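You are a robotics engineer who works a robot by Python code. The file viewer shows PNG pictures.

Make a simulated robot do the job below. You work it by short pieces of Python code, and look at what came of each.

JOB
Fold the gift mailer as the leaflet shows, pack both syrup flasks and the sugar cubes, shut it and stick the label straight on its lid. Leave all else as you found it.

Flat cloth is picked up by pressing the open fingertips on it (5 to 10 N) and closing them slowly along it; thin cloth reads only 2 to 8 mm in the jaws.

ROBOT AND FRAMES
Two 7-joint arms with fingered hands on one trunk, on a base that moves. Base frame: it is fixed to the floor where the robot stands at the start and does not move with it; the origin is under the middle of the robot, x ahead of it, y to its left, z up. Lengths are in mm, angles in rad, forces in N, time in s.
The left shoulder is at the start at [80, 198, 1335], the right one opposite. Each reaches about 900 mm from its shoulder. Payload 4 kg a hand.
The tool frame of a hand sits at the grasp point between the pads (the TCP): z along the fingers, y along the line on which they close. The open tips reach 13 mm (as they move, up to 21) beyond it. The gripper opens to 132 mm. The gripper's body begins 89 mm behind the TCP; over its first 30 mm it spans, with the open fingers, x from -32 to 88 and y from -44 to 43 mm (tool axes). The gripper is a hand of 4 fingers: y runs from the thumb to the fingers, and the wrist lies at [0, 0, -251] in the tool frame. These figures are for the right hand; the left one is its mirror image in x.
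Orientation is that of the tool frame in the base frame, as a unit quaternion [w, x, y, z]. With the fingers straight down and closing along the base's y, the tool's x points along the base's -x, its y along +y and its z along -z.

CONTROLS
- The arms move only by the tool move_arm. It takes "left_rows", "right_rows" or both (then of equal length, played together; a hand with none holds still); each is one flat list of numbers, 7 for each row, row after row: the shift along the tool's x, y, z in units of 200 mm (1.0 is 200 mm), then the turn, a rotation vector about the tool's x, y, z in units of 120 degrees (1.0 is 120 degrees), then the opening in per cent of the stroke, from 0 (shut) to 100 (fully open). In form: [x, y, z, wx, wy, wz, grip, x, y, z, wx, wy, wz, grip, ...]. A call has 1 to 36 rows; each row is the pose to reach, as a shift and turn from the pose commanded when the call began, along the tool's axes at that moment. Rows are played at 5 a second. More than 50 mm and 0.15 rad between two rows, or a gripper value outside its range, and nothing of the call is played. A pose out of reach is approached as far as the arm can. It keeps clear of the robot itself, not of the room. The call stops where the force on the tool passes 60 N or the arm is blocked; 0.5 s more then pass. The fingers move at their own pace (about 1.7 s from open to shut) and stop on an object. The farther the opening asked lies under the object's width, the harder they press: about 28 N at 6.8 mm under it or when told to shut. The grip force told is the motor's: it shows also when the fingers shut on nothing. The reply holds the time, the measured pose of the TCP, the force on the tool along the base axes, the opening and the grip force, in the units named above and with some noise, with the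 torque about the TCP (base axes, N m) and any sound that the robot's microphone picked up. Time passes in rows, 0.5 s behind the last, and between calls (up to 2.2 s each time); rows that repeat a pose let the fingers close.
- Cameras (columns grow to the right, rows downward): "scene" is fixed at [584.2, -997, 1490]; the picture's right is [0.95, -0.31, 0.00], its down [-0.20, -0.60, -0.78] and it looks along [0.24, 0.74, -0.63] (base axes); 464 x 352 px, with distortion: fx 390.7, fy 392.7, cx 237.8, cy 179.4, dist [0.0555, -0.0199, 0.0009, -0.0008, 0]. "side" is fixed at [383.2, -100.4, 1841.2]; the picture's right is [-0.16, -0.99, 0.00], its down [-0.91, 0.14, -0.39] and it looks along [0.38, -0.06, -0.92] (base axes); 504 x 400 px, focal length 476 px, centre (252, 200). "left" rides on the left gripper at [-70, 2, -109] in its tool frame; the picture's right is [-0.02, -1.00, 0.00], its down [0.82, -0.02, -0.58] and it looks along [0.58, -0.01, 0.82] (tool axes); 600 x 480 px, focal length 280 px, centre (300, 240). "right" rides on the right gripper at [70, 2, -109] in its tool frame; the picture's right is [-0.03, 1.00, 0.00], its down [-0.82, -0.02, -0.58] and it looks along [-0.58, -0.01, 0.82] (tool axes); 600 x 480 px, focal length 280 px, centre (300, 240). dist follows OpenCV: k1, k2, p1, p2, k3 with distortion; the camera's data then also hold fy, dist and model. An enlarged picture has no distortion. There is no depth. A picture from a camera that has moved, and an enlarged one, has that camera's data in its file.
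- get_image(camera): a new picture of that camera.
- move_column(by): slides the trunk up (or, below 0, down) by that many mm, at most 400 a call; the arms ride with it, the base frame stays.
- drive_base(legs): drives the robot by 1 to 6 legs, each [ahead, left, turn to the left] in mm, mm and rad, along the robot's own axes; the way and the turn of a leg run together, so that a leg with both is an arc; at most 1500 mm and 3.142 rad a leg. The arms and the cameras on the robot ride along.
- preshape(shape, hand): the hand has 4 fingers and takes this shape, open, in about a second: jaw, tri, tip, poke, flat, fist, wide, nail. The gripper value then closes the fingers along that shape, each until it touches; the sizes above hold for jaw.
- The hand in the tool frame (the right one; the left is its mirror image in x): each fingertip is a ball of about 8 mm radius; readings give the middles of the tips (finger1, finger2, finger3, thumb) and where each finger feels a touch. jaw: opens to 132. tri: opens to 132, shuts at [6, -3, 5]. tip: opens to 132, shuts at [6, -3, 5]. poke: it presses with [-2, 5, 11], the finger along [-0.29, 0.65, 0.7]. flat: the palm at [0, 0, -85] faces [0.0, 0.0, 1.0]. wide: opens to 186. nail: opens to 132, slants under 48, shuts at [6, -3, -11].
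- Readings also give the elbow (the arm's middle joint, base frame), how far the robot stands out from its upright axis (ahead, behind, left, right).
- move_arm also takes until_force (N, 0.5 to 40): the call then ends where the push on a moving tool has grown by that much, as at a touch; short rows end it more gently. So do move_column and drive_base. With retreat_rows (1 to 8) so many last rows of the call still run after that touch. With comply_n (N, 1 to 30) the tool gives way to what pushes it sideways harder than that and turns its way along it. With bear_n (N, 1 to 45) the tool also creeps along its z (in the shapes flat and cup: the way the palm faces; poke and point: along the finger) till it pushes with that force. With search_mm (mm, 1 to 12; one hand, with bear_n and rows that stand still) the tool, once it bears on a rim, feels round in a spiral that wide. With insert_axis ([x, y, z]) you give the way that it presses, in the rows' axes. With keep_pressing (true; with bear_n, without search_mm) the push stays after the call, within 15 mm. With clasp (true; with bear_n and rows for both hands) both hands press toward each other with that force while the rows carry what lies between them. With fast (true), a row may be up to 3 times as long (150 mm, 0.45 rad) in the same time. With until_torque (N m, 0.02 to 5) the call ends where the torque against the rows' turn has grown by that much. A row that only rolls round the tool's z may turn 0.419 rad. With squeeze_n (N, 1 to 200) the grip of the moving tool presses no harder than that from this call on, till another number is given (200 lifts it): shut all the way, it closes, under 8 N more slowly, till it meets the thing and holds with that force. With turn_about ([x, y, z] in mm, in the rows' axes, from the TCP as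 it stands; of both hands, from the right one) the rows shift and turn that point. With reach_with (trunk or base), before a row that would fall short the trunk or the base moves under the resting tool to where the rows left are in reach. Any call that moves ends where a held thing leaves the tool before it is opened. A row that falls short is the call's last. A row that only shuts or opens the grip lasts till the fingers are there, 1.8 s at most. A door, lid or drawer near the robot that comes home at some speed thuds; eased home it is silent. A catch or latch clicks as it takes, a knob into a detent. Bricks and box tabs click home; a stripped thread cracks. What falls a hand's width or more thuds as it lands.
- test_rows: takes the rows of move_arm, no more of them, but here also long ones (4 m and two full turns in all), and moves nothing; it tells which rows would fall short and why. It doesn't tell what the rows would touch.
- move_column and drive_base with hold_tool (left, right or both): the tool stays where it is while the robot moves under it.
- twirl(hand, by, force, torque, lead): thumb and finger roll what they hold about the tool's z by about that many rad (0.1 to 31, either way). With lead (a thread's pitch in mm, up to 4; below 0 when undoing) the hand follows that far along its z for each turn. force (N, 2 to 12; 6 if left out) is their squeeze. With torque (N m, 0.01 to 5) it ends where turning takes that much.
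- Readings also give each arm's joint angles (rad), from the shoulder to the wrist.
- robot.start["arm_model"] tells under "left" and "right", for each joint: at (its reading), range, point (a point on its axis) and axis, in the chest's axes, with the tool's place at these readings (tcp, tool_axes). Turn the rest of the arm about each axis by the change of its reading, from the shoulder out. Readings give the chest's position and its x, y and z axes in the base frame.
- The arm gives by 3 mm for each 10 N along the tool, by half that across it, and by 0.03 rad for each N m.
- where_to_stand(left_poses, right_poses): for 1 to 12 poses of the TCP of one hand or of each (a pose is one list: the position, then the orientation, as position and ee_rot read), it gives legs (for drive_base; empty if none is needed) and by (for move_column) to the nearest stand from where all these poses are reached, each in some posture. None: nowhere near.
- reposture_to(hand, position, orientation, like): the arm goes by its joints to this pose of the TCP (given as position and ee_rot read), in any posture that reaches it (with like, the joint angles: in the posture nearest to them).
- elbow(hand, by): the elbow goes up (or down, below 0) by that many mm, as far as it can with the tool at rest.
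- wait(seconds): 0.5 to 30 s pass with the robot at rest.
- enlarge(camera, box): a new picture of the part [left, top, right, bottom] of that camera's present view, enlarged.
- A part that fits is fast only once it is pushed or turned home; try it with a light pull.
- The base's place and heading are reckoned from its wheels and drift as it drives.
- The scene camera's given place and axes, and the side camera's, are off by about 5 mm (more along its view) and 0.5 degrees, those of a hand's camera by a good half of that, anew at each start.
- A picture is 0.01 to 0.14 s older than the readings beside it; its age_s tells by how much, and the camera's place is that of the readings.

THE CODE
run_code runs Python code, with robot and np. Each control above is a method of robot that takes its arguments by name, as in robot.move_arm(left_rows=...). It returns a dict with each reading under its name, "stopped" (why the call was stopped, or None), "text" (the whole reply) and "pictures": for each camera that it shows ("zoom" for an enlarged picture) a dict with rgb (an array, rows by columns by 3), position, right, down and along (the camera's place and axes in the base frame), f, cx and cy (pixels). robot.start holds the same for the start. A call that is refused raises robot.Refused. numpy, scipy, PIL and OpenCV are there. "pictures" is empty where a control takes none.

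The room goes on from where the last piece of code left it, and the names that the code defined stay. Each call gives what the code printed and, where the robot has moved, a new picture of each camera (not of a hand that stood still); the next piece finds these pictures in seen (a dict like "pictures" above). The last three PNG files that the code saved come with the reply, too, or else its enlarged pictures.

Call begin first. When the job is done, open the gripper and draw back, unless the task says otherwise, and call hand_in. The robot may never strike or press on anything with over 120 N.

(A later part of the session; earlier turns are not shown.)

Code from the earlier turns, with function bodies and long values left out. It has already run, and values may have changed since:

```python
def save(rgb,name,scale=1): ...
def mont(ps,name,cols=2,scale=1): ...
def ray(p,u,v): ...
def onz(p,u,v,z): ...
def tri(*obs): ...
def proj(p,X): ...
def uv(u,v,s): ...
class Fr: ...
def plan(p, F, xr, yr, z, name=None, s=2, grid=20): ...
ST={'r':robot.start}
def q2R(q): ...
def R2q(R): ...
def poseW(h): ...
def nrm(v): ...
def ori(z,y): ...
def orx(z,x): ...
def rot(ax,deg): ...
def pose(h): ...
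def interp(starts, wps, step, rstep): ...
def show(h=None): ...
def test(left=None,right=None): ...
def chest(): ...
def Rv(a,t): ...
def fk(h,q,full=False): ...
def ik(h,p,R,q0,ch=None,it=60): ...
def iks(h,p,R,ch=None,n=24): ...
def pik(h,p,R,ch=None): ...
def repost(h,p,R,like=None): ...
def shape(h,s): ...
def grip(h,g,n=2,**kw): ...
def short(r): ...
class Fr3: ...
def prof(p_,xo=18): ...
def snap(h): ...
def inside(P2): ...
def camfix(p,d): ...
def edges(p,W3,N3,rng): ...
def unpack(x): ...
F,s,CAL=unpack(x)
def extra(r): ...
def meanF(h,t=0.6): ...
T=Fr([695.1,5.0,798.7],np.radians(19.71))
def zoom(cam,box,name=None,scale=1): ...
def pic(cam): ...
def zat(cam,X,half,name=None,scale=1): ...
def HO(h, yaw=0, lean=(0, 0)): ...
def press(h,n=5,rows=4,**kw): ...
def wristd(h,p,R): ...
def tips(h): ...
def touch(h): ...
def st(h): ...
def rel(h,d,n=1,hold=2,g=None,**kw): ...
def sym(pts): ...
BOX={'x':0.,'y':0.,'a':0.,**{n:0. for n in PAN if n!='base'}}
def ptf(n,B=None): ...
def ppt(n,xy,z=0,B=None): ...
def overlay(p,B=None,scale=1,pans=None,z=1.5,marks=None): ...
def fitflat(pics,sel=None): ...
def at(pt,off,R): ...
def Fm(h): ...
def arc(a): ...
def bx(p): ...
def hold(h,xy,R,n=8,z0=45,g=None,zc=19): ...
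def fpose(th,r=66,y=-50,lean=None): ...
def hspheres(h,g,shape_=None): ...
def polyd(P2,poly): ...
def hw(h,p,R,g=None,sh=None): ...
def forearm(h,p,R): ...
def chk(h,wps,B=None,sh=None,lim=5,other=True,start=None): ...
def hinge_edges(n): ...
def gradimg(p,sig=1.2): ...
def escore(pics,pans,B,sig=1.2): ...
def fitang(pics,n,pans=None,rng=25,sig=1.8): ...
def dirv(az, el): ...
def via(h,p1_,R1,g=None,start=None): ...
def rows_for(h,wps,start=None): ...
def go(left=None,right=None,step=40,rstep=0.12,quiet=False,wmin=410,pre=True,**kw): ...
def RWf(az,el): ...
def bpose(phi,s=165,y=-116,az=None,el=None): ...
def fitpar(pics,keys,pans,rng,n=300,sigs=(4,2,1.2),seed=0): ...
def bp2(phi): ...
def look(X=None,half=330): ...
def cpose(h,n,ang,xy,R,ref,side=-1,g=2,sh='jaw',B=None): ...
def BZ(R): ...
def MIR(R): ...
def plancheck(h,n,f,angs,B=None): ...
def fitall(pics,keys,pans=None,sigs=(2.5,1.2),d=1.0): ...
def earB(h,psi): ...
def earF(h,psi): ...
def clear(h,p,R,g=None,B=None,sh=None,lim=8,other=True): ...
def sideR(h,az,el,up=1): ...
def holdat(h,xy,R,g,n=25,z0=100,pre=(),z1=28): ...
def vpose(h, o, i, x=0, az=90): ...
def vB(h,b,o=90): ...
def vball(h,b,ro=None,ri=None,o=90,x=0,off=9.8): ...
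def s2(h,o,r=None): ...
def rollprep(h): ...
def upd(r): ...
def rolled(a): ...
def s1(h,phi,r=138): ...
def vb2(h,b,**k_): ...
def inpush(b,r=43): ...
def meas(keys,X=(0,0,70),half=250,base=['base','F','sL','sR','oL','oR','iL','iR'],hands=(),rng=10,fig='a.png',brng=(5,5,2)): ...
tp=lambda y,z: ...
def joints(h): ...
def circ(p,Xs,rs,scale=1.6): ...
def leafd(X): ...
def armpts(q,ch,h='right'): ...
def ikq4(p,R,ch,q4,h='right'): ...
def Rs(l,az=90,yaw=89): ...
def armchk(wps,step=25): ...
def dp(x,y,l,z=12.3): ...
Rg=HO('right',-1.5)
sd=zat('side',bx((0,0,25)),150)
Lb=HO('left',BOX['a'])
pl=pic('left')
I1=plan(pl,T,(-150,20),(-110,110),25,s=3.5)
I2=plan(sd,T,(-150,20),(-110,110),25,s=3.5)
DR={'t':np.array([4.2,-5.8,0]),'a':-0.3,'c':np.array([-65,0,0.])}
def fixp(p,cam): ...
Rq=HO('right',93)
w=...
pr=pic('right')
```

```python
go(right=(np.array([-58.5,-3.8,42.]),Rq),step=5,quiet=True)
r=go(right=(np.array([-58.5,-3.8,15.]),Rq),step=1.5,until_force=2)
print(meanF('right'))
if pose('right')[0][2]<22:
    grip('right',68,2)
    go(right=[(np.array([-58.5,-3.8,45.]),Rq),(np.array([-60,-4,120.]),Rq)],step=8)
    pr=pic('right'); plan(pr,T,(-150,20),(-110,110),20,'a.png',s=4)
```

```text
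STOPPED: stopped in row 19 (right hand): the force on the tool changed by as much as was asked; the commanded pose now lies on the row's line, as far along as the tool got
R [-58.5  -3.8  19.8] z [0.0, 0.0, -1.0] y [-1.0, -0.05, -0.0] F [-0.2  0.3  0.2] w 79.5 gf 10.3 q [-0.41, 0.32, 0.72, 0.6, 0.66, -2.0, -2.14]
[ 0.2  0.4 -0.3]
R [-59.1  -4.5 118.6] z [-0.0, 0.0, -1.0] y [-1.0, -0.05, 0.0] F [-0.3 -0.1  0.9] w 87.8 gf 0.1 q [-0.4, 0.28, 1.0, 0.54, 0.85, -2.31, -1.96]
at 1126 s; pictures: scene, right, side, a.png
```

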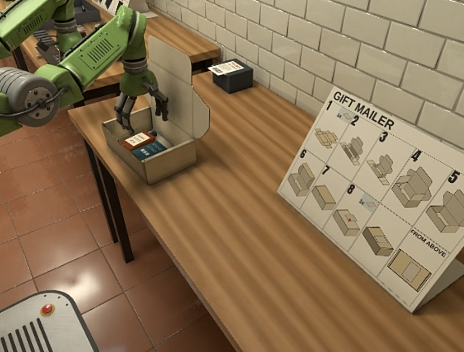

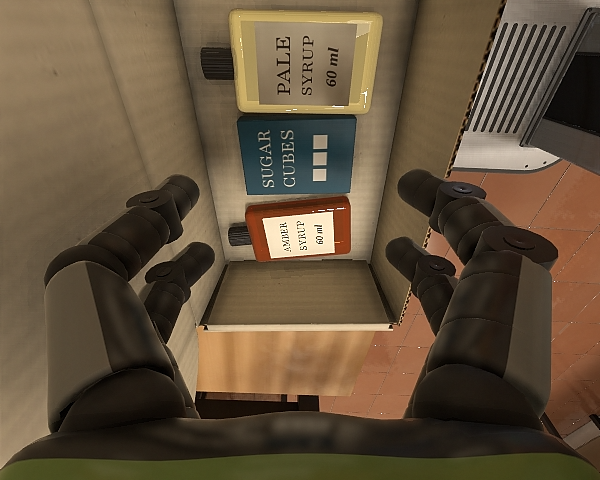

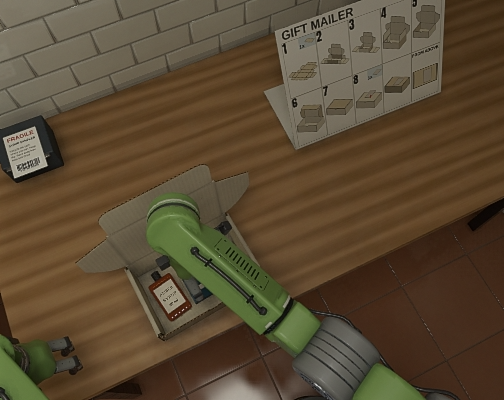

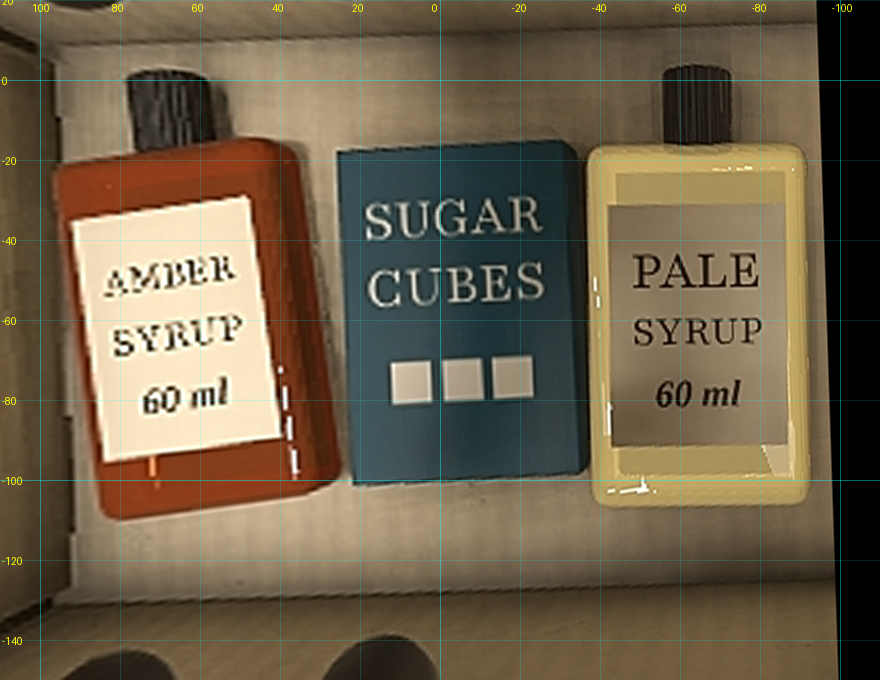

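```python
def pinch(n,xy,df,sgn,g,B=None,back=0):
    Rp,t=ptf(n,B); pt=Rp@np.array([*xy,0.])+t; z=Rp@nrm([*df,0]); R=ori(z,sgn*Rp[:,2]); return (pt-(5+back)*z,R,g)
def seqchk(h,W,Bs,q=None,lim=8,other=False):
    q=np.array(ST['r'][h+'_joint angles']) if q is None else q
    for w_,B in zip(W,Bs):
        q,e,m=ik(h,w_[0],w_[1],q); c=clear(h,*w_,B=B,lim=lim,other=other)
        print(w_[0].round(),'z',w_[1][:,2].round(2),'x',w_[1][:,0].round(2),c,round(wristd(h,w_[0],w_[1])),np.round(q,1).tolist(),round(m,2),'' if e<2 else 'IKERR %d'%e)
    return q
be=np.radians(35); DT=(-np.sin(be),np.cos(be)); XYT=(305.7+40,-45)
for sgn in (1,-1):
    Bs=[dict(BOX,tuck=a,lid=-0.5+a/9) for a in (0,0,25,50,75,97)]
    W=[pinch('tuck',XYT,DT,sgn,25 if i<1 else 3,B,back=90 if i==0 else 0) for i,B in enumerate(Bs)]
    s=[x for x in iks('right',W[0][0],W[0][1],n=14) if x[0][5]<0]
    for q,m in s: print('sgn',sgn); seqchk('right',W,Bs,q)
```

```text
sgn 1
[  46. -127.  324.] z [-0.1  0.8 -0.6] x [-0.1 -0.6 -0.8] {} 621 [0.2, 1.0, 0.3, 0.5, 2.1, -2.6, -1.9] 0.28 
[ 39. -53. 273.] z [-0.1  0.8 -0.6] x [-0.1 -0.6 -0.8] {'tuck': (-1, 'dist-')} 608 [0.1, 0.9, 0.3, 0.6, 1.9, -2.4, -2.0] 0.48 
[ 12. -54. 270.] z [ 0.2  0.8 -0.5] x [ 0.3 -0.6 -0.8] {'tuck': (-1, 'dist-')} 517 [0.1, 0.5, 0.5, 1.2, 1.8, -2.2, -2.3] 0.67 
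[-12. -55. 258.] z [ 0.4  0.8 -0.4] x [ 0.7 -0.6 -0.5] {'tuck': (-1, 'dist-')} 457 [0.1, 0.3, 0.1, 1.7, 1.7, -1.8, -2.9] 0.13 
[-28. -55. 239.] z [ 0.5  0.8 -0.1] x [ 0.8 -0.6 -0.2] {'tuck': (-1, 'dist+')} 451 [0.1, 0.2, -0.2, 1.9, 1.7, -1.5, -3.0] 0.0 IKERR 189
[-34. -55. 220.] z [0.5 0.8 0.1] x [ 0.8 -0.6  0.2] {'tuck': (-1, 'dist-')} 494 [0.1, 0.2, -0.2, 1.7, 2.0, -1.4, -3.0] 0.0 IKERR 416
sgn -1
[  46. -127.  324.] z [-0.1  0.8 -0.6] x [0.1 0.6 0.8] {} 621 [0.2, 1.0, 0.4, 0.4, 2.1, -2.6, 1.2] 0.29 
[ 39. -53. 273.] z [-0.1  0.8 -0.6] x [0.1 0.6 0.8] {'tuck': (-1, 'dist+')} 608 [0.1, 0.9, 0.4, 0.6, 1.9, -2.4, 1.1] 0.5 
[ 12. -54. 270.] z [ 0.2  0.8 -0.5] x [-0.3  0.6  0.8] {'tuck': (-1, 'dist+')} 517 [0.1, 0.3, 0.8, 1.0, 1.8, -2.1, 0.7] 0.74 
[-12. -55. 258.] z [ 0.4  0.8 -0.4] x [-0.7  0.6  0.5] {'tuck': (-1, 'dist+')} 457 [0.1, 0.0, 0.7, 1.3, 1.6, -1.8, 0.1] 0.92 
[-28. -55. 239.] z [ 0.5  0.8 -0.1] x [-0.8  0.6  0.2] {'tuck': (-1, 'dist-')} 451 [0.1, -0.1, 0.5, 1.5, 1.7, -1.5, -0.6] 0.99 
[-34. -55. 220.] z [0.5 0.8 0.1] x [-0.8  0.6 -0.2] {'tuck': (-1, 'dist+')} 494 [0.1, -0.0, 0.3, 1.4, 2.0, -1.4, -1.3] 0.74
at 1126 s; pictures: none, as the robot has not moved
```

```python
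pre=pinch('tuck',XYT,DT,-1,35,back=100)
w=[(np.array([-95,-60,135.]),Rq,35),(np.array([-100,-200,140.]),Rq,35)]
mid=np.array([-45,-170,290.])
w+=via('right',(-100,-210,150),HO('right',-45),35,start=w[-1][:2]) if False else []
go(right=w,quiet=True)
w=via('right',mid,pre[1],35)+[pre]
chk('right',w,lim=15); test(right=w); print([round(wristd('right',a_,b_)) for a_,b_,_ in w])
```

```text
every row is in reach
right fingertips at the last pose, as now bent (base frame): [[807.0, -83.0, 1140.0], [812.0, -103.0, 1111.0], [756.0, -126.0, 1116.0], [749.0, -106.0, 1145.0]]
[466, 473, 482, 492, 503, 514, 526, 537, 549, 624]
at 1128 s; pictures: scene, right, side
```

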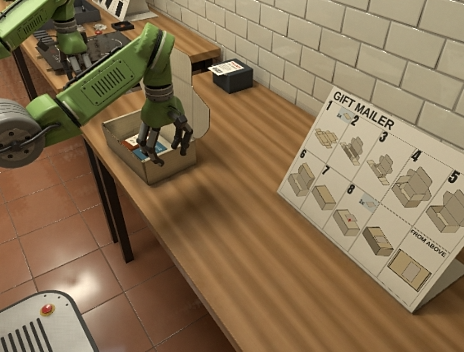

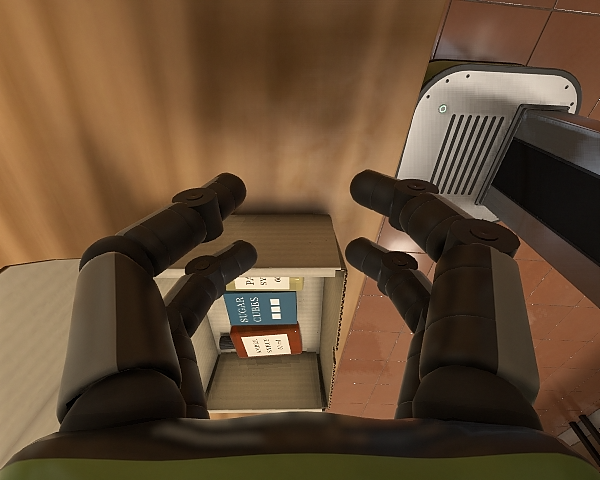

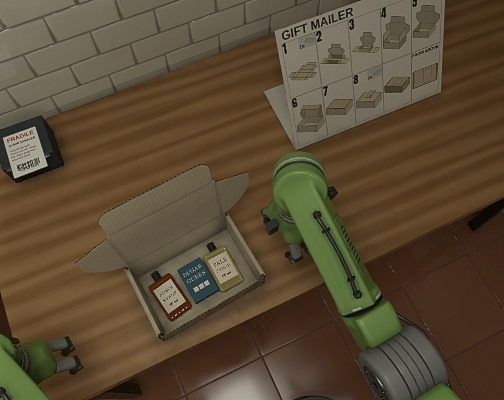

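```python
go(right=w,step=30)
pr=pic('right'); mont([overlay(pr,scale=1.5,z=0)],'a.png',1)
```

```text
R [  46.9 -133.8  329.8] z [-0.07, 0.82, -0.57] y [1.0, 0.03, -0.07] F [ 0.7  0.9 -0.1] w 46.5 gf 0.2 q [0.2, 1.08, 0.56, 0.12, 1.96, -2.49, 1.04]
at 1138 s; pictures: scene, right, side, a.png
```

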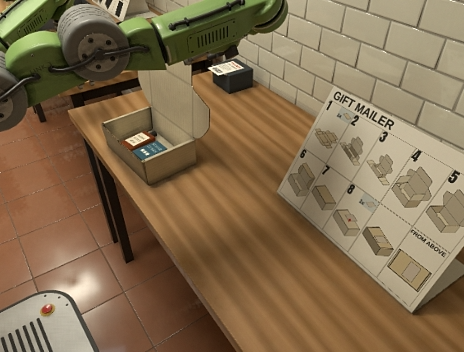

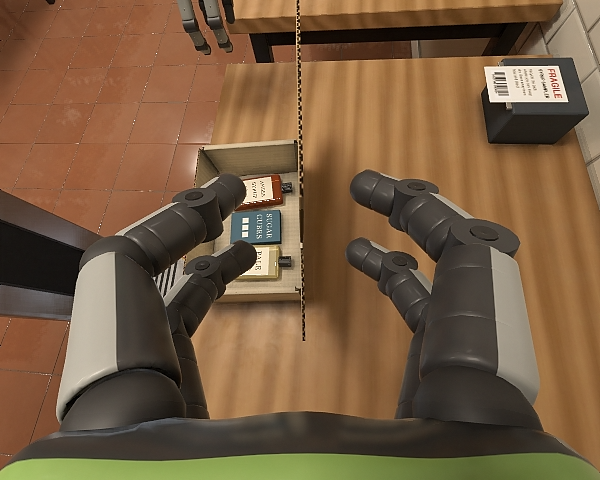

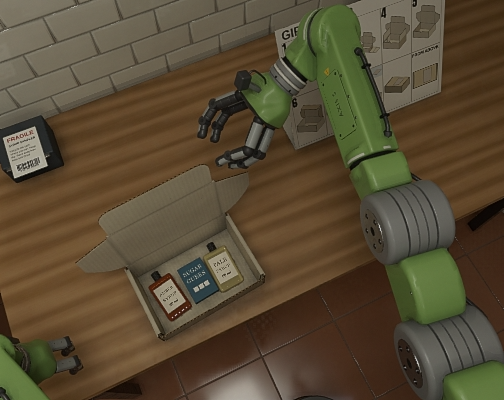

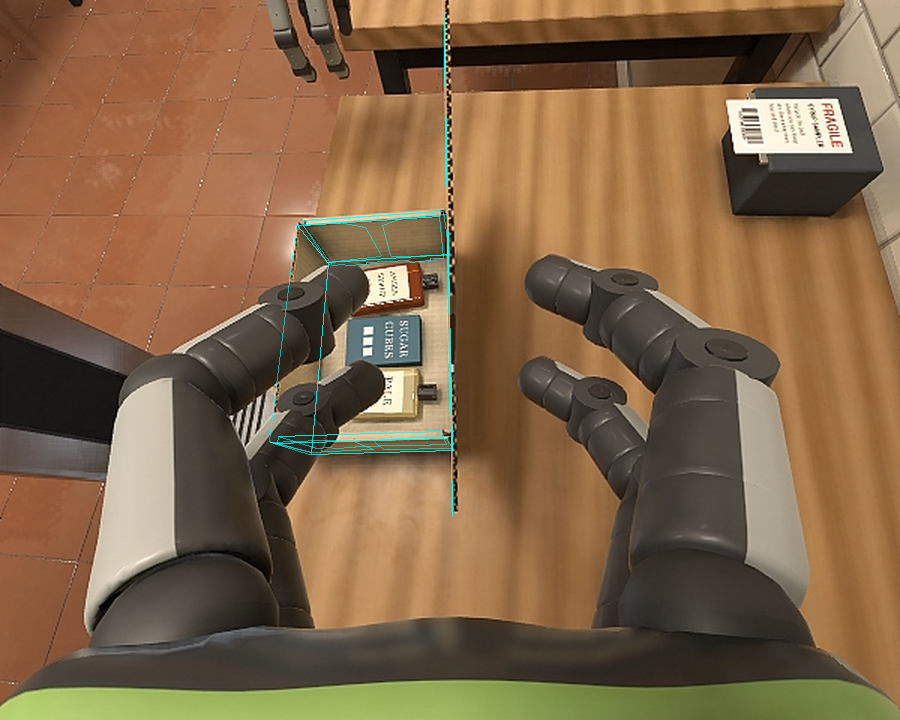

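```python
go(right=pinch('tuck',XYT,DT,-1,35),step=15,until_force=4)
grip('right',0,2,squeeze_n=20); show('right'); print(ST['r']['right_fingertips'],touch('right'))
def tW(a0,a1,st_=5):
    A=np.linspace(a0,a1,int(np.ceil(abs(a1-a0)/st_))+1)[1:]
    return [pinch('tuck',XYT,DT,-1,0,dict(BOX,tuck=a,lid=-0.5+a/9)) for a in A]
go(right=tW(0,50),rstep=0.1); print(ST['r']['right_fingertips'],ST['r']['right_torque'])
B_=dict(BOX,tuck=50,lid=-0.5+50/9)
pr=pic('right'); z1=zat('scene',bx((30,0,150)),230); z2=zat('side',bx((30,0,150)),230)
mont([overlay(pr,B_,z=0),overlay(z1,B_,1.3),overlay(z2,B_,1.2)],'a.png',3)
```

```text
R [ 39.1 -54.9 274.2] z [-0.07, 0.82, -0.57] y [1.0, 0.03, -0.08] F [-0.3  0.3  0.6] w 46.5 gf 0.1 q [0.08, 0.83, 0.67, 0.26, 1.83, -2.3, 0.99]
R [ 38.9 -54.7 274. ] z [-0.07, 0.82, -0.57] y [1.0, 0.03, -0.08] F [-0.2  0.8 -0.6] w 0.1 gf 19.8 q [0.08, 0.83, 0.67, 0.26, 1.83, -2.3, 0.99]
[[18.0, 11.0, 6.0], [-17.8, 11.1, 4.7], [-18.1, -5.4, 5.1], [17.8, -4.3, 6.0]] [[17.6, 4.2, 5.4], [-17.4, 4.1, 5.1], [-18.2, 0.9, 5.2], [18.1, 1.2, 5.1]]
R [-14.6 -54.6 259.8] z [0.43, 0.83, -0.36] y [0.63, 0.01, 0.78] F [-2.2  0.   2.9] w 0.1 gf 19.6 q [0.12, -0.08, 0.96, 1.18, 1.64, -1.77, 0.14]
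[[18.4, 10.0, 5.1], [-17.8, 6.1, 3.5], [-18.5, -5.1, 3.7], [19.2, -2.8, 3.9]] [0.06, 0.25, -0.01]
at 1147 s; pictures: scene, right, side, a.png
```

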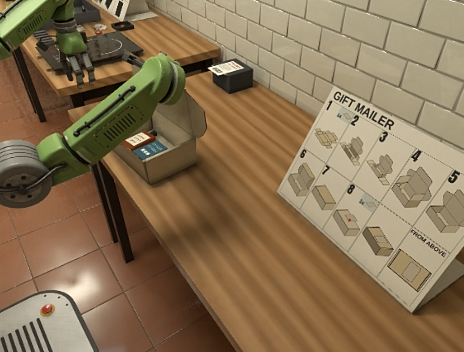

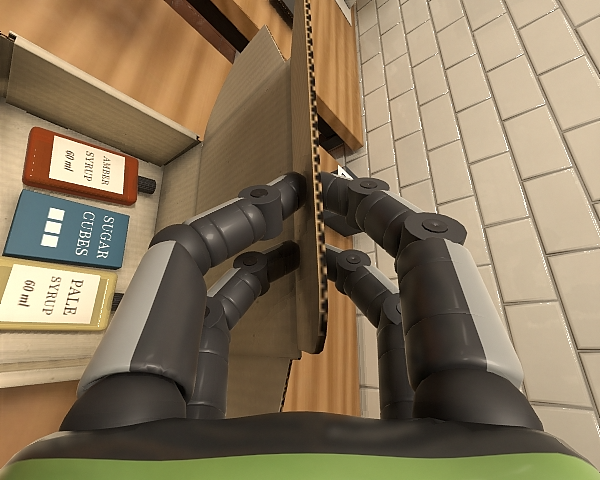

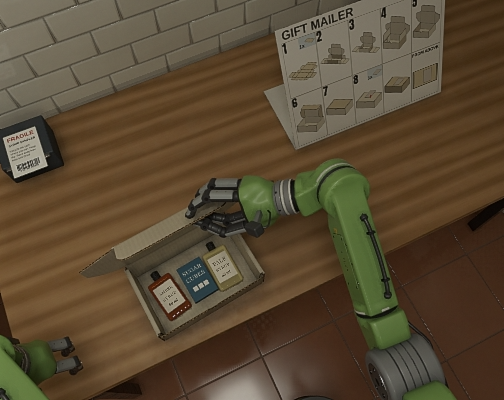

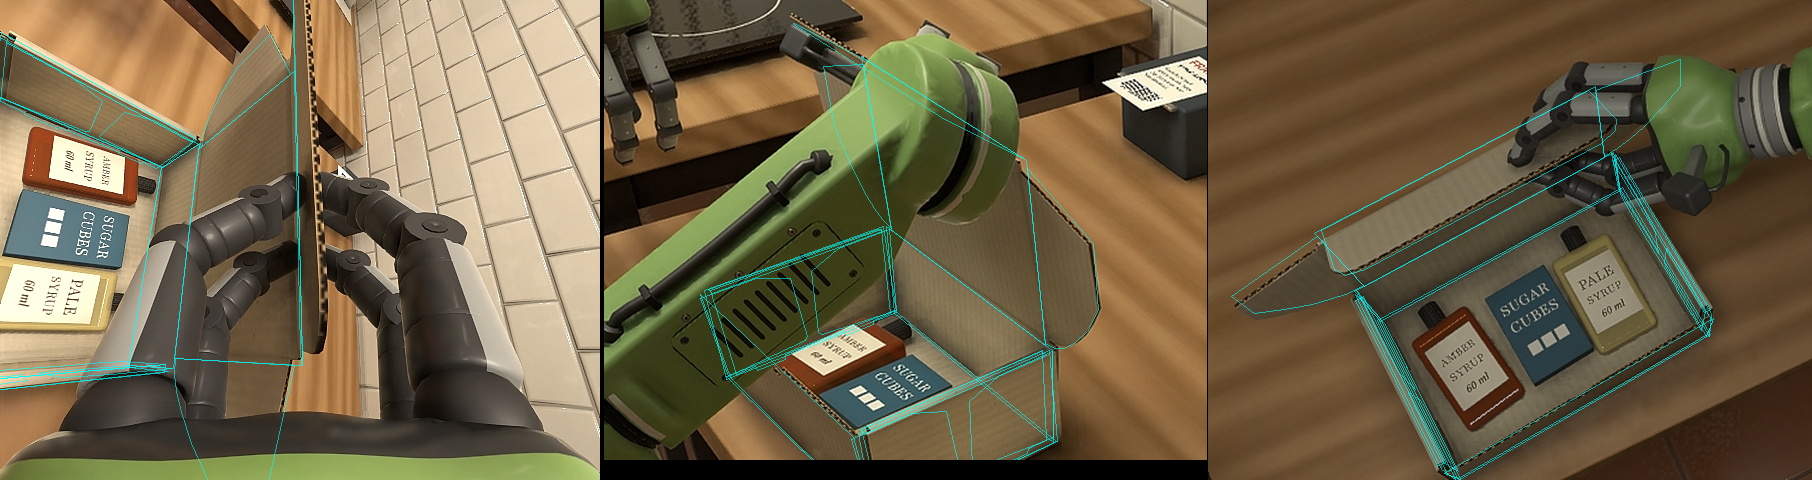

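```python
go(right=tW(50,95),rstep=0.1); print(ST['r']['right_fingertips'],ST['r']['right_torque'])
B_=dict(BOX,tuck=90,lid=-0.5+95/9)
pr=pic('right'); I0=overlay(pr,B_,z=0)
for a0,a1 in ((95,70),(70,60),(60,52)):
    go(right=tW(a0,a1),rstep=0.1,quiet=True); r=upd(robot.wait(seconds=0.6)); print(a1,Fm('right').round(1),(T.R.T@np.array(r['right_torque'])).round(2),r['right_fingertips'])
B_=dict(BOX,tuck=52,lid=-0.5+52/9)
mont([I0,overlay(pic('right'),B_,z=0)],'a.png',2)
```

```text
R [-33.3 -55.6 222.1] z [0.53, 0.84, 0.11] y [-0.19, -0.01, 0.98] F [-1.5 -0.6  4.4] w 0.1 gf 19.7 q [0.14, -0.15, 0.56, 1.33, 2.01, -1.36, -1.21]
[[18.4, 10.0, 5.1], [-17.4, 8.1, 4.0], [-18.4, -4.7, 4.5], [18.7, -2.5, 4.1]] [0.03, 0.03, 0.04]
70 [-0.2  1.4  3.4] [-0.  -0.1  0.1] [[17.2, 8.6, 3.9], [-18.1, 9.0, 4.1], [-18.1, -4.0, 3.3], [17.7, -3.1, 4.2]]
60 [0.4 2.2 2.5] [-0.1 -0.1  0. ] [[17.2, 8.6, 3.9], [-18.1, 9.0, 4.1], [-17.1, -3.7, 2.0], [17.7, -3.6, 4.8]]
52 [0.3 2.4 3.6] [-0.1 -0.2  0. ] [[17.2, 8.6, 3.9], [-18.1, 9.0, 4.1], [-18.2, -3.6, 3.6], [17.7, -3.6, 4.8]]
at 1155 s; pictures: scene, right, side, a.png
```

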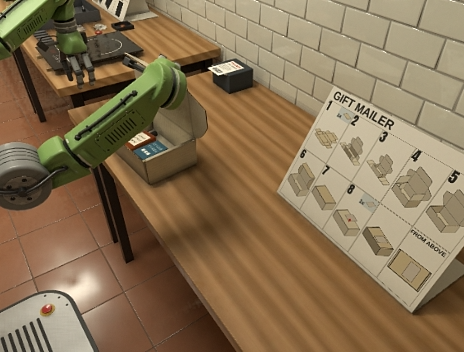

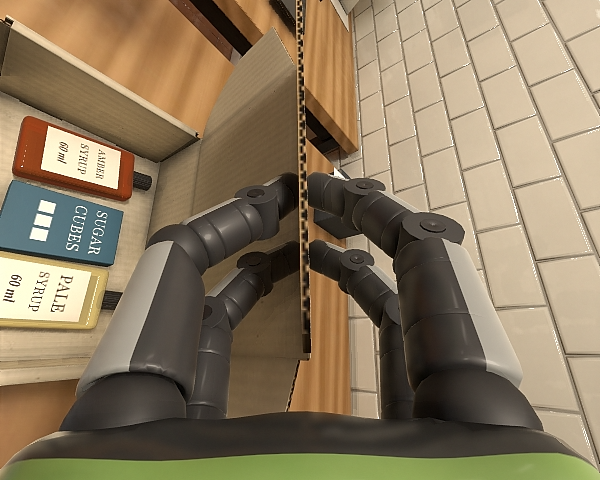

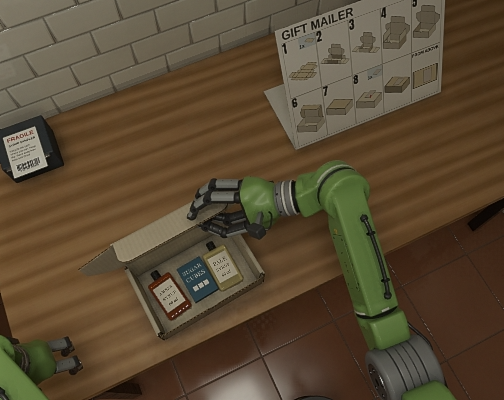

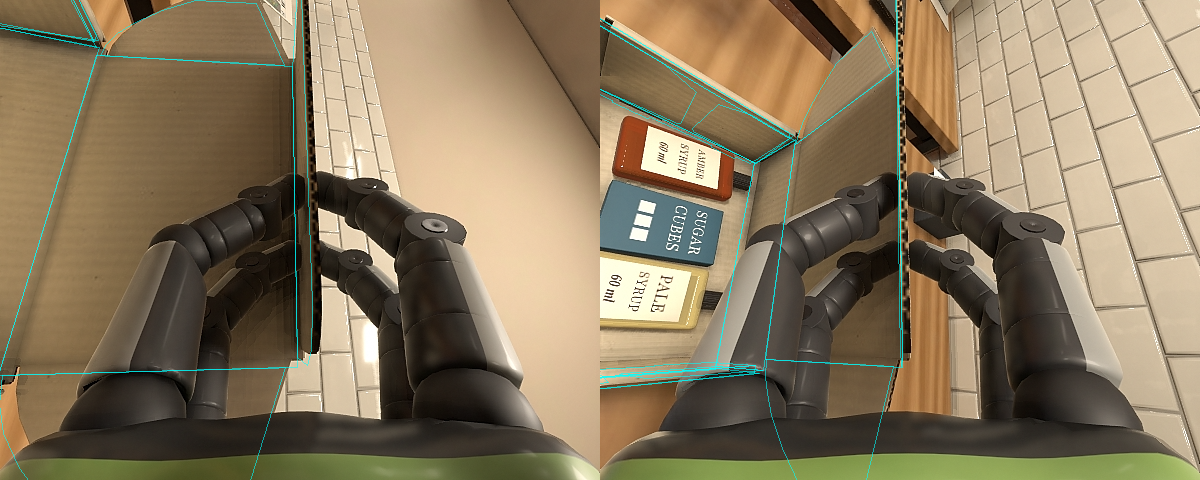

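```python
grip('right',35,2)
BOX['tuck']=52; BOX['lid']=3
go(right=pinch('tuck',XYT,DT,-1,35,back=115),step=15,until_force=4)
go(right=(pose('right')[0]+[-20,-70,0],None,35),quiet=True)
P_=meas(['lid','tuck'],X=(20,0,130),half=240,base=['base','F','B'],hands=['right'],brng=(3,3,1))
```

```text
R [ -55.4 -149.   297. ] z [0.42, 0.84, -0.35] y [0.62, 0.02, 0.78] F [-0.4  0.6  1.1] w 47.1 gf 0.1 q [0.37, -0.13, 1.07, 1.2, 1.94, -2.1, 0.29]
{'x': -55.32, 'y': -7.23, 'a': 2.05} 18.7
lid 1.0 q 1.6; tuck 50.0 q 2.1;
at 1164 s; pictures: scene, right, side, a.png
```

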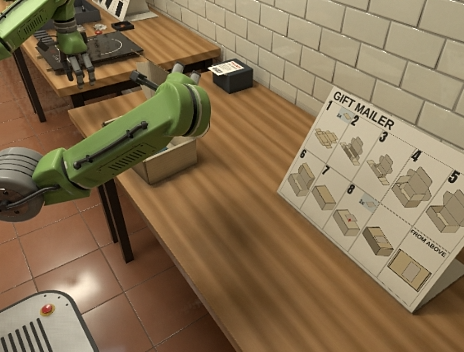

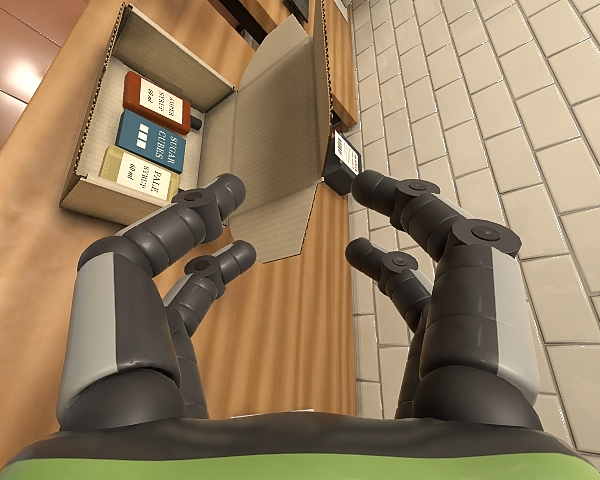

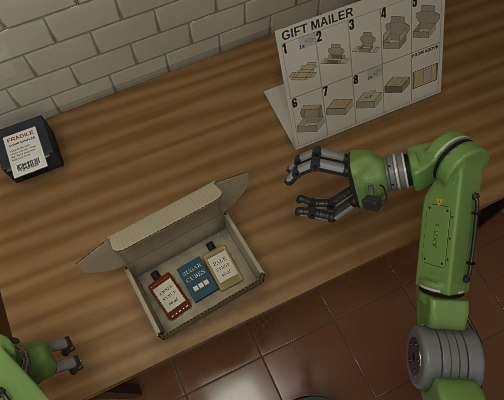

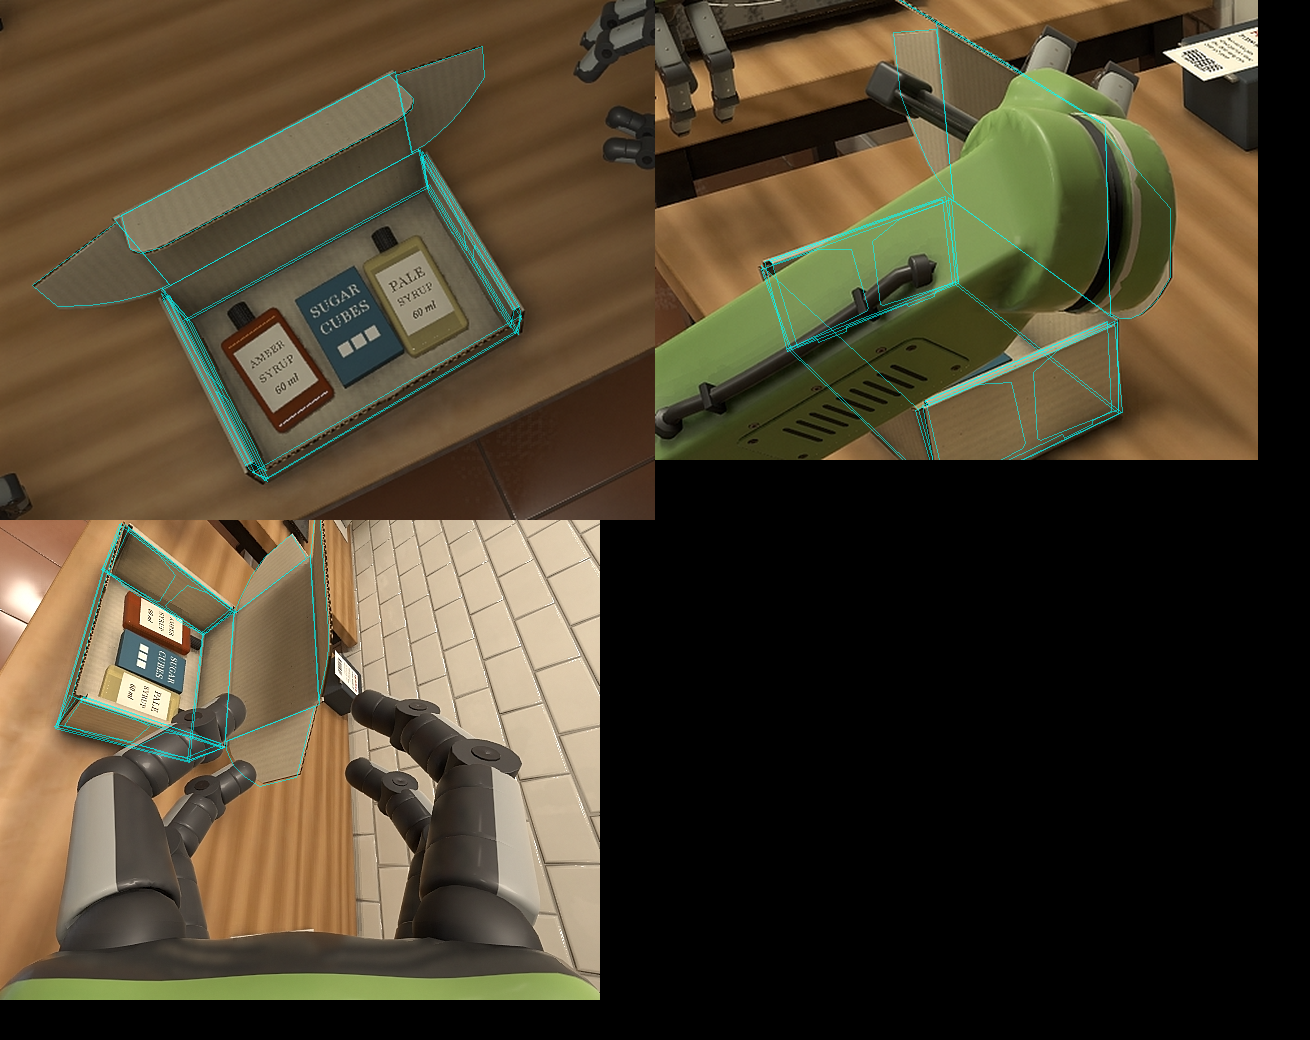

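```python
def wp(h,sgn,g,B,back=0,u=97,d=38,be=45):
    s=-1 if h=='right' else 1; be=np.radians(be)
    return pinch('wR' if h=='right' else 'wL',(157.7+u,s*(109.5+d)),(-np.sin(be),-s*np.cos(be)),sgn,g,B,back)
Bs=[dict(BOX,wR=a,wL=a,lid=l) for a,l in ((0,1),(0,1),(30,1),(60,1),(97,1),(97,25),(97,50))]
for h in('right','left'):
  for sgn in (1,-1):
    W=[wp(h,sgn,25 if i<1 else 3,B,back=70 if i==0 else 0) for i,B in enumerate(Bs)]
    s=[x for x in iks(h,W[0][0],W[0][1],n=14) if x[0][5]<0]
    for q,m in s: print(h,'sgn',sgn); seqchk(h,W,Bs,q,lim=14)
```

```text
right sgn 1
[  42. -204.  232.] z [-0.1  0.7 -0.7] x [-0.  -0.7 -0.7] {} 632 [0.3, 1.1, 0.1, 0.5, 1.8, -2.6, -2.2] 0.3 
[  37. -155.  183.] z [-0.1  0.7 -0.7] x [-0.  -0.7 -0.7] {'wR': (-1, 'dist+')} 624 [0.2, 1.0, 0.2, 0.6, 1.7, -2.4, -2.2] 0.44 
[  17. -150.  184.] z [ 0.3  0.6 -0.7] x [-0.4 -0.6 -0.7] {'wR': (-1, 'dist-')} 512 [0.2, 0.3, 0.7, 1.0, 1.5, -2.2, -1.8] 0.68 
[   1. -136.  185.] z [ 0.6  0.4 -0.7] x [-0.6 -0.4 -0.7] {'wR': (-1, 'dist-')} 421 [0.0, -0.1, 0.9, 1.4, 1.0, -1.9, -1.5] 0.76 
[  -5. -110.  185.] z [ 0.7 -0.1 -0.7] x [-0.7  0.1 -0.7] {'wR': (-1, 'dist+')} 480 [-0.3, -0.2, 1.0, 1.4, 0.3, -1.8, -0.7] 0.68 
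[ -44. -111.  162.] z [ 0.9 -0.1 -0.4] x [-0.4  0.1 -0.9] {'wR': (-1, 'dist+')} 442 [-0.4, -0.4, 0.6, 1.8, -0.2, -1.1, -0.7] 0.75 
[ -70. -112.  123.] z [ 1.  -0.1  0. ] x [ 0.   0.1 -1. ] {'F': (12, 'prox-'), 'eFR': (14, 'prox-'), 'wR': (-1, 'dist-'), 'oR': (9, 'mid-'), 'sR': (9, 'mid-'), 'iR': (10, 'dist-')} 517 [-0.5, -0.4, 0.1, 1.8, -1.5, -0.6, 0.3] 0.6 
right sgn -1
[  42. -204.  232.] z [-0.1  0.7 -0.7] x [0.  0.7 0.7] {} 632 [0.3, 1.1, 0.2, 0.4, 1.8, -2.5, 0.9] 0.32 
[  37. -155.  183.] z [-0.1  0.7 -0.7] x [0.  0.7 0.7] {'wR': (-1, 'dist-')} 624 [0.2, 0.9, 0.2, 0.5, 1.7, -2.4, 0.9] 0.47 
[  17. -150.  184.] z [ 0.3  0.6 -0.7] x [0.4 0.6 0.7] {'wR': (-1, 'dist+')} 512 [0.2, 0.2, 0.9, 0.9, 1.5, -2.1, 1.2] 0.75 
[   1. -136.  185.] z [ 0.6  0.4 -0.7] x [0.6 0.4 0.7] {'wR': (-1, 'dist+')} 421 [0.0, -0.2, 1.1, 1.2, 1.0, -1.8, 1.6] 0.59 
[  -5. -110.  185.] z [ 0.7 -0.1 -0.7] x [ 0.7 -0.1  0.7] {'wR': (-1, 'dist-')} 480 [-0.3, -0.2, 1.1, 1.3, 0.3, -1.7, 2.4] 0.57 
[ -44. -111.  162.] z [ 0.9 -0.1 -0.4] x [ 0.4 -0.1  0.9] {'wR': (-1, 'dist-')} 442 [-0.4, -0.4, 0.6, 1.8, -0.2, -1.1, 2.4] 0.59 
[ -70. -112.  123.] z [ 1.  -0.1  0. ] x [-0.  -0.1  1. ] {'F': (12, 'prox+'), 'eFR': (14, 'prox+'), 'wR': (-1, 'dist+'), 'oR': (9, 'mid+'), 'sR': (9, 'mid+'), 'iR': (10, 'dist+')} 517 [-0.5, -0.2, -0.2, 2.0, -1.4, -0.6, 3.0] 0.0 IKERR 111
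left sgn 1
[ 27. 196. 232.] z [-0.  -0.7 -0.7] x [ 0.1 -0.7  0.7] {} 602 [0.3, 0.8, 0.6, 0.5, 1.9, -2.6, -2.1] 0.26 
[ 27. 147. 183.] z [-0.  -0.7 -0.7] x [ 0.1 -0.7  0.7] {'wL': (-1, 'dist+')} 596 [0.3, 0.7, 0.5, 0.6, 1.8, -2.4, -2.1] 0.42 
[  6. 141. 184.] z [ 0.3 -0.6 -0.7] x [ 0.4 -0.6  0.7] {'wL': (-1, 'dist-')} 485 [0.2, 0.1, 0.9, 1.0, 1.5, -2.1, -1.8] 0.71 
[ -9. 125. 185.] z [ 0.6 -0.3 -0.7] x [ 0.7 -0.3  0.7] {'wL': (-1, 'dist-')} 400 [0.1, -0.2, 1.0, 1.4, 0.9, -1.8, -1.4] 0.63 
[-13.  99. 185.] z [ 0.7  0.1 -0.7] x [0.7 0.1 0.7] {'wL': (-1, 'dist+')} 470 [-0.3, -0.2, 1.0, 1.4, 0.2, -1.8, -0.6] 0.62 
[-51.  97. 162.] z [ 0.9  0.1 -0.4] x [0.4 0.1 0.9] {'wL': (-1, 'dist+')} 438 [-0.4, -0.4, 0.6, 1.8, -0.3, -1.2, -0.6] 0.72 
[-78.  96. 123.] z [1.  0.1 0. ] x [-0.   0.1  1. ] {'F': (12, 'prox-'), 'eFL': (14, 'prox-'), 'wL': (-1, 'dist+'), 'oL': (9, 'mid-'), 'sL': (9, 'mid-'), 'iL': (10, 'dist-')} 516 [-0.5, -0.4, 0.2, 1.8, -1.4, -0.8, 0.3] 0.62 
left sgn -1
[ 27. 196. 232.] z [-0.  -0.7 -0.7] x [-0.1  0.7 -0.7] {} 602 [0.3, 0.8, 0.6, 0.4, 1.9, -2.6, 1.1] 0.28 
[ 27. 147. 183.] z [-0.  -0.7 -0.7] x [-0.1  0.7 -0.7] {'wL': (-1, 'dist-')} 596 [0.3, 0.7, 0.6, 0.5, 1.7, -2.4, 1.0] 0.45 
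[  6. 141. 184.] z [ 0.3 -0.6 -0.7] x [-0.4  0.6 -0.7] {'wL': (-1, 'dist+')} 485 [0.2, 0.1, 1.1, 0.9, 1.4, -2.1, 1.2] 0.59 
[ -9. 125. 185.] z [ 0.6 -0.3 -0.7] x [-0.7  0.3 -0.7] {'wL': (-1, 'dist+')} 400 [0.1, -0.3, 1.1, 1.3, 0.9, -1.8, 1.7] 0.57 
[-13.  99. 185.] z [ 0.7  0.1 -0.7] x [-0.7 -0.1 -0.7] {'wL': (-1, 'dist-')} 470 [-0.3, -0.3, 1.1, 1.3, 0.2, -1.8, 2.5] 0.48 
[-51.  97. 162.] z [ 0.9  0.1 -0.4] x [-0.4 -0.1 -0.9] {'wL': (-1, 'dist-')} 438 [-0.4, -0.4, 0.5, 1.9, -0.3, -1.2, 2.6] 0.44 
[-78.  96. 123.] z [1.  0.1 0. ] x [ 0.  -0.1 -1. ] {'F': (12, 'prox+'), 'eFL': (14, 'prox+'), 'wL': (-1, 'dist-'), 'oL': (9, 'mid+'), 'sL': (9, 'mid+'), 'iL': (10, 'dist+')} 516 [-0.5, -0.2, -0.2, 2.0, -1.4, -0.8, 3.0] 0.0 IKERR 127
at 1164 s; pictures: none, as the robot has not moved
```

```python
Bs=[dict(BOX,wR=a,wL=a,lid=l) for a,l in ((0,1),(0,1),(30,1),(60,1),(80,1),(97,1),(97,17),(97,33),(97,48))]
for be in (55,):
 for h,sgn in(('right',1),('right',-1),('left',1),('left',-1)):
    W=[wp(h,sgn,25 if i<1 else 3,B,back=65 if i==0 else 0,u=94,d=38,be=be) for i,B in enumerate(Bs)]
    s=[x for x in iks(h,W[0][0],W[0][1],n=14) if x[0][5]<0]
    for q,m in s: print(h,'sgn',sgn); seqchk(h,W,Bs,q,lim=25)
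```

```text
right sgn 1
[  41. -192.  234.] z [-0.1  0.6 -0.8] x [-0.  -0.8 -0.6] {} 618 [0.2, 1.0, 0.4, 0.5, 1.7, -2.6, -2.1] 0.28 
[  37. -154.  181.] z [-0.1  0.6 -0.8] x [-0.  -0.8 -0.6] {'lid': (15, 'dist-'), 'wR': (-1, 'dist+')} 613 [0.1, 0.9, 0.3, 0.6, 1.6, -2.5, -2.2] 0.41 
[  17. -150.  182.] z [ 0.2  0.5 -0.8] x [-0.4 -0.7 -0.6] {'lid': (15, 'dist+'), 'wR': (-1, 'dist-')} 519 [0.1, 0.3, 0.9, 0.8, 1.4, -2.2, -1.8] 0.64 
[   1. -135.  182.] z [ 0.4  0.3 -0.8] x [-0.7 -0.4 -0.5] {'lid': (15, 'dist-'), 'tuck': (25, 'prox+'), 'wR': (-1, 'dist-')} 444 [-0.0, -0.1, 1.1, 1.1, 1.0, -2.0, -1.4] 0.55 
[  -4. -122.  183.] z [ 0.5  0.1 -0.8] x [-0.8 -0.2 -0.5] {'lid': (15, 'dist+'), 'tuck': (15, 'palm'), 'wR': (-1, 'dist-')} 453 [-0.1, -0.1, 1.1, 1.2, 0.7, -1.9, -1.0] 0.55 
[  -5. -110.  183.] z [ 0.5 -0.1 -0.8] x [-0.8  0.1 -0.5] {'lid': (12, 'dist+'), 'tuck': (6, 'palm'), 'wR': (-1, 'dist+')} 499 [-0.3, -0.1, 1.1, 1.1, 0.5, -2.0, -0.6] 0.55 
[ -31. -111.  169.] z [ 0.7 -0.  -0.7] x [-0.7  0.1 -0.7] {'lid': (12, 'dist+'), 'tuck': (6, 'palm'), 'wR': (-1, 'dist+')} 450 [-0.3, -0.3, 0.9, 1.5, 0.2, -1.6, -0.7] 0.73 
[ -52. -112.  149.] z [ 0.9 -0.  -0.4] x [-0.4  0.1 -0.9] {'lid': (12, 'dist+'), 'tuck': (6, 'palm'), 'wR': (-1, 'dist+')} 440 [-0.4, -0.4, 0.6, 1.8, -0.2, -1.1, -0.7] 0.73 
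[ -67. -112.  125.] z [ 1.  -0.  -0.2] x [-0.2  0.1 -1. ] {'lid': (12, 'dist+'), 'tuck': (6, 'palm'), 'eFR': (19, 'mid-'), 'wR': (-1, 'dist+'), 'oR': (13, 'dist-'), 'sR': (12, 'dist-'), 'iR': (12, 'dist-')} 477 [-0.4, -0.4, 0.3, 1.9, -0.7, -0.7, -0.4] 0.69 
right sgn -1
[  41. -192.  234.] z [-0.1  0.6 -0.8] x [0.  0.8 0.6] {} 618 [0.2, 1.0, 0.4, 0.4, 1.7, -2.6, 1.0] 0.3 
[  37. -154.  181.] z [-0.1  0.6 -0.8] x [0.  0.8 0.6] {'lid': (15, 'dist+'), 'wR': (-1, 'dist-')} 613 [0.1, 0.9, 0.4, 0.5, 1.5, -2.4, 0.9] 0.45 
[  17. -150.  182.] z [ 0.2  0.5 -0.8] x [0.4 0.7 0.6] {'lid': (15, 'dist-'), 'wR': (-1, 'dist+')} 519 [0.1, 0.3, 1.0, 0.7, 1.3, -2.2, 1.3] 0.64 
[   1. -135.  182.] z [ 0.4  0.3 -0.8] x [0.7 0.4 0.5] {'lid': (15, 'dist+'), 'tuck': (25, 'prox-'), 'wR': (-1, 'dist+')} 444 [-0.0, -0.1, 1.2, 1.0, 1.0, -2.0, 1.7] 0.5 
[  -4. -122.  183.] z [ 0.5  0.1 -0.8] x [0.8 0.2 0.5] {'lid': (15, 'dist-'), 'tuck': (15, 'palm'), 'wR': (-1, 'dist+')} 453 [-0.1, -0.1, 1.2, 1.1, 0.7, -1.9, 2.1] 0.5 
[  -5. -110.  183.] z [ 0.5 -0.1 -0.8] x [ 0.8 -0.1  0.5] {'lid': (12, 'dist-'), 'tuck': (6, 'palm'), 'wR': (-1, 'dist-')} 499 [-0.3, -0.1, 1.2, 1.1, 0.4, -1.9, 2.5] 0.48 
[ -31. -111.  169.] z [ 0.7 -0.  -0.7] x [ 0.7 -0.1  0.7] {'lid': (12, 'dist-'), 'tuck': (6, 'palm'), 'wR': (-1, 'dist-')} 450 [-0.3, -0.4, 1.0, 1.5, 0.2, -1.6, 2.4] 0.61 
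[ -52. -112.  149.] z [ 0.9 -0.  -0.4] x [ 0.4 -0.1  0.9] {'lid': (12, 'dist-'), 'tuck': (6, 'palm'), 'wR': (-1, 'dist-')} 440 [-0.4, -0.4, 0.6, 1.8, -0.2, -1.1, 2.4] 0.6 
[ -67. -112.  125.] z [ 1.  -0.  -0.2] x [ 0.2 -0.1  1. ] {'lid': (12, 'dist-'), 'tuck': (6, 'palm'), 'eFR': (19, 'mid+'), 'wR': (-1, 'dist-'), 'oR': (13, 'dist+'), 'sR': (12, 'dist+'), 'iR': (12, 'dist+')} 477 [-0.4, -0.3, 0.1, 1.9, -0.7, -0.7, 2.7] 0.28 
left sgn 1
[ 28. 184. 234.] z [-0.  -0.6 -0.8] x [ 0.1 -0.8  0.6] {} 589 [0.3, 0.8, 0.7, 0.4, 1.7, -2.6, -2.0] 0.25 
[ 27. 146. 181.] z [-0.  -0.6 -0.8] x [ 0.1 -0.8  0.6] {'lid': (15, 'dist+'), 'wL': (-1, 'dist+')} 587 [0.2, 0.7, 0.6, 0.6, 1.6, -2.5, -2.1] 0.4 
[  6. 140. 182.] z [ 0.3 -0.5 -0.8] x [ 0.5 -0.7  0.6] {'lid': (15, 'dist-'), 'wL': (-1, 'dist-')} 493 [0.2, 0.1, 1.1, 0.8, 1.3, -2.2, -1.8] 0.58 
[ -8. 124. 182.] z [ 0.5 -0.3 -0.8] x [ 0.8 -0.4  0.5] {'lid': (15, 'dist+'), 'tuck': (25, 'prox+'), 'wL': (-1, 'dist-')} 423 [0.0, -0.1, 1.1, 1.2, 0.9, -2.0, -1.3] 0.53 
[-12. 111. 183.] z [ 0.5 -0.1 -0.8] x [ 0.8 -0.1  0.5] {'lid': (15, 'dist+'), 'tuck': (15, 'palm'), 'wL': (-1, 'dist-')} 433 [-0.1, -0.2, 1.1, 1.2, 0.7, -2.0, -0.9] 0.54 
[-12.  99. 183.] z [ 0.5  0.1 -0.8] x [0.8 0.1 0.5] {'lid': (12, 'dist+'), 'tuck': (6, 'palm'), 'wL': (-1, 'dist-')} 484 [-0.3, -0.1, 1.1, 1.2, 0.4, -2.0, -0.5] 0.53 
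[-38.  98. 169.] z [ 0.7  0.1 -0.7] x [0.7 0.1 0.7] {'lid': (12, 'dist+'), 'tuck': (6, 'palm'), 'wL': (-1, 'dist+')} 442 [-0.3, -0.4, 0.9, 1.6, 0.1, -1.6, -0.6] 0.74 
[-60.  97. 149.] z [ 0.9  0.1 -0.4] x [0.4 0.1 0.9] {'lid': (12, 'dist+'), 'tuck': (6, 'palm'), 'wL': (-1, 'dist+')} 436 [-0.4, -0.4, 0.6, 1.9, -0.3, -1.2, -0.6] 0.71 
[-74.  97. 125.] z [ 1.   0.1 -0.2] x [0.2 0.1 1. ] {'lid': (12, 'dist+'), 'tuck': (6, 'palm'), 'eFL': (19, 'mid-'), 'wL': (-1, 'dist+'), 'oL': (13, 'dist-'), 'sL': (12, 'dist-'), 'iL': (12, 'dist-')} 475 [-0.5, -0.4, 0.3, 1.9, -0.8, -0.8, -0.2] 0.68 
left sgn -1
[ 28. 184. 234.] z [-0.  -0.6 -0.8] x [-0.1  0.8 -0.6] {} 589 [0.3, 0.8, 0.7, 0.4, 1.7, -2.6, 1.1] 0.27 
[ 27. 146. 181.] z [-0.  -0.6 -0.8] x [-0.1  0.8 -0.6] {'lid': (15, 'dist+'), 'wL': (-1, 'dist-')} 587 [0.2, 0.7, 0.7, 0.5, 1.6, -2.4, 1.0] 0.44 
[  6. 140. 182.] z [ 0.3 -0.5 -0.8] x [-0.5  0.7 -0.6] {'lid': (15, 'dist+'), 'wL': (-1, 'dist+')} 493 [0.2, 0.1, 1.1, 0.7, 1.3, -2.2, 1.3] 0.52 
[ -8. 124. 182.] z [ 0.5 -0.3 -0.8] x [-0.8  0.4 -0.5] {'lid': (15, 'dist-'), 'tuck': (25, 'prox-'), 'wL': (-1, 'dist+')} 423 [0.0, -0.2, 1.2, 1.1, 0.9, -2.0, 1.8] 0.49 
[-12. 111. 183.] z [ 0.5 -0.1 -0.8] x [-0.8  0.1 -0.5] {'lid': (15, 'dist-'), 'tuck': (15, 'palm'), 'wL': (-1, 'dist+')} 433 [-0.1, -0.2, 1.2, 1.2, 0.6, -2.0, 2.2] 0.49 
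[-12.  99. 183.] z [ 0.5  0.1 -0.8] x [-0.8 -0.1 -0.5] {'lid': (12, 'dist-'), 'tuck': (6, 'palm'), 'wL': (-1, 'dist+')} 484 [-0.3, -0.2, 1.2, 1.1, 0.4, -2.0, 2.6] 0.42 
[-38.  98. 169.] z [ 0.7  0.1 -0.7] x [-0.7 -0.1 -0.7] {'lid': (12, 'dist-'), 'tuck': (6, 'palm'), 'wL': (-1, 'dist-')} 442 [-0.3, -0.4, 1.0, 1.5, 0.1, -1.6, 2.5] 0.49 
[-60.  97. 149.] z [ 0.9  0.1 -0.4] x [-0.4 -0.1 -0.9] {'lid': (12, 'dist-'), 'tuck': (6, 'palm'), 'wL': (-1, 'dist-')} 436 [-0.4, -0.4, 0.5, 1.9, -0.3, -1.2, 2.6] 0.44 
[-74.  97. 125.] z [ 1.   0.1 -0.2] x [-0.2 -0.1 -1. ] {'lid': (12, 'dist-'), 'tuck': (6, 'palm'), 'eFL': (19, 'mid+'), 'wL': (-1, 'dist-'), 'oL': (13, 'dist+'), 'sL': (12, 'dist+'), 'iL': (12, 'dist+')} 475 [-0.5, -0.3, 0.1, 2.0, -0.8, -0.8, 2.9] 0.08
at 1164 s; pictures: none, as the robot has not moved
```

```python
WP=lambda h,g,B,back=0: wp(h,1,g,B,back,u=94,d=39,be=50)
for h,m_ in (('right',(-45,-235,245)),('left',(-50,235,240))):
    pre=WP(h,35,BOX,62)
    w=via(h,m_,pre[1],35)+[pre]
    ok=chk(h,w,lim=12); print(h,ok,[round(wristd(h,a_,b_)) for a_,b_,_ in w])
    go(**{h:w},step=30)
mont([overlay(pic('right'),z=0),overlay(pic('left'),z=0)],'a.png',2,1.3)
```

```text
right True [457, 472, 487, 503, 519, 535, 552, 624]
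R [  44.6 -195.6  229.5] z [-0.06, 0.64, -0.77] y [-1.0, -0.03, 0.05] F [0.7 0.3 0.4] w 47.4 gf 0.2 q [0.23, 0.99, 0.38, 0.4, 1.69, -2.51, -2.21]
left True [464, 481, 499, 518, 536, 594]
L [ 27.1 187.  227.9] z [-0.02, -0.64, -0.77] y [-1.0, -0.03, 0.05] F [ 0.5 -0.2 -0.8] w 44.9 gf 0.0 q [0.29, 0.72, 0.69, 0.4, 1.72, -2.52, -2.14]
at 1175 s; pictures: scene, right, left, side, a.png
```

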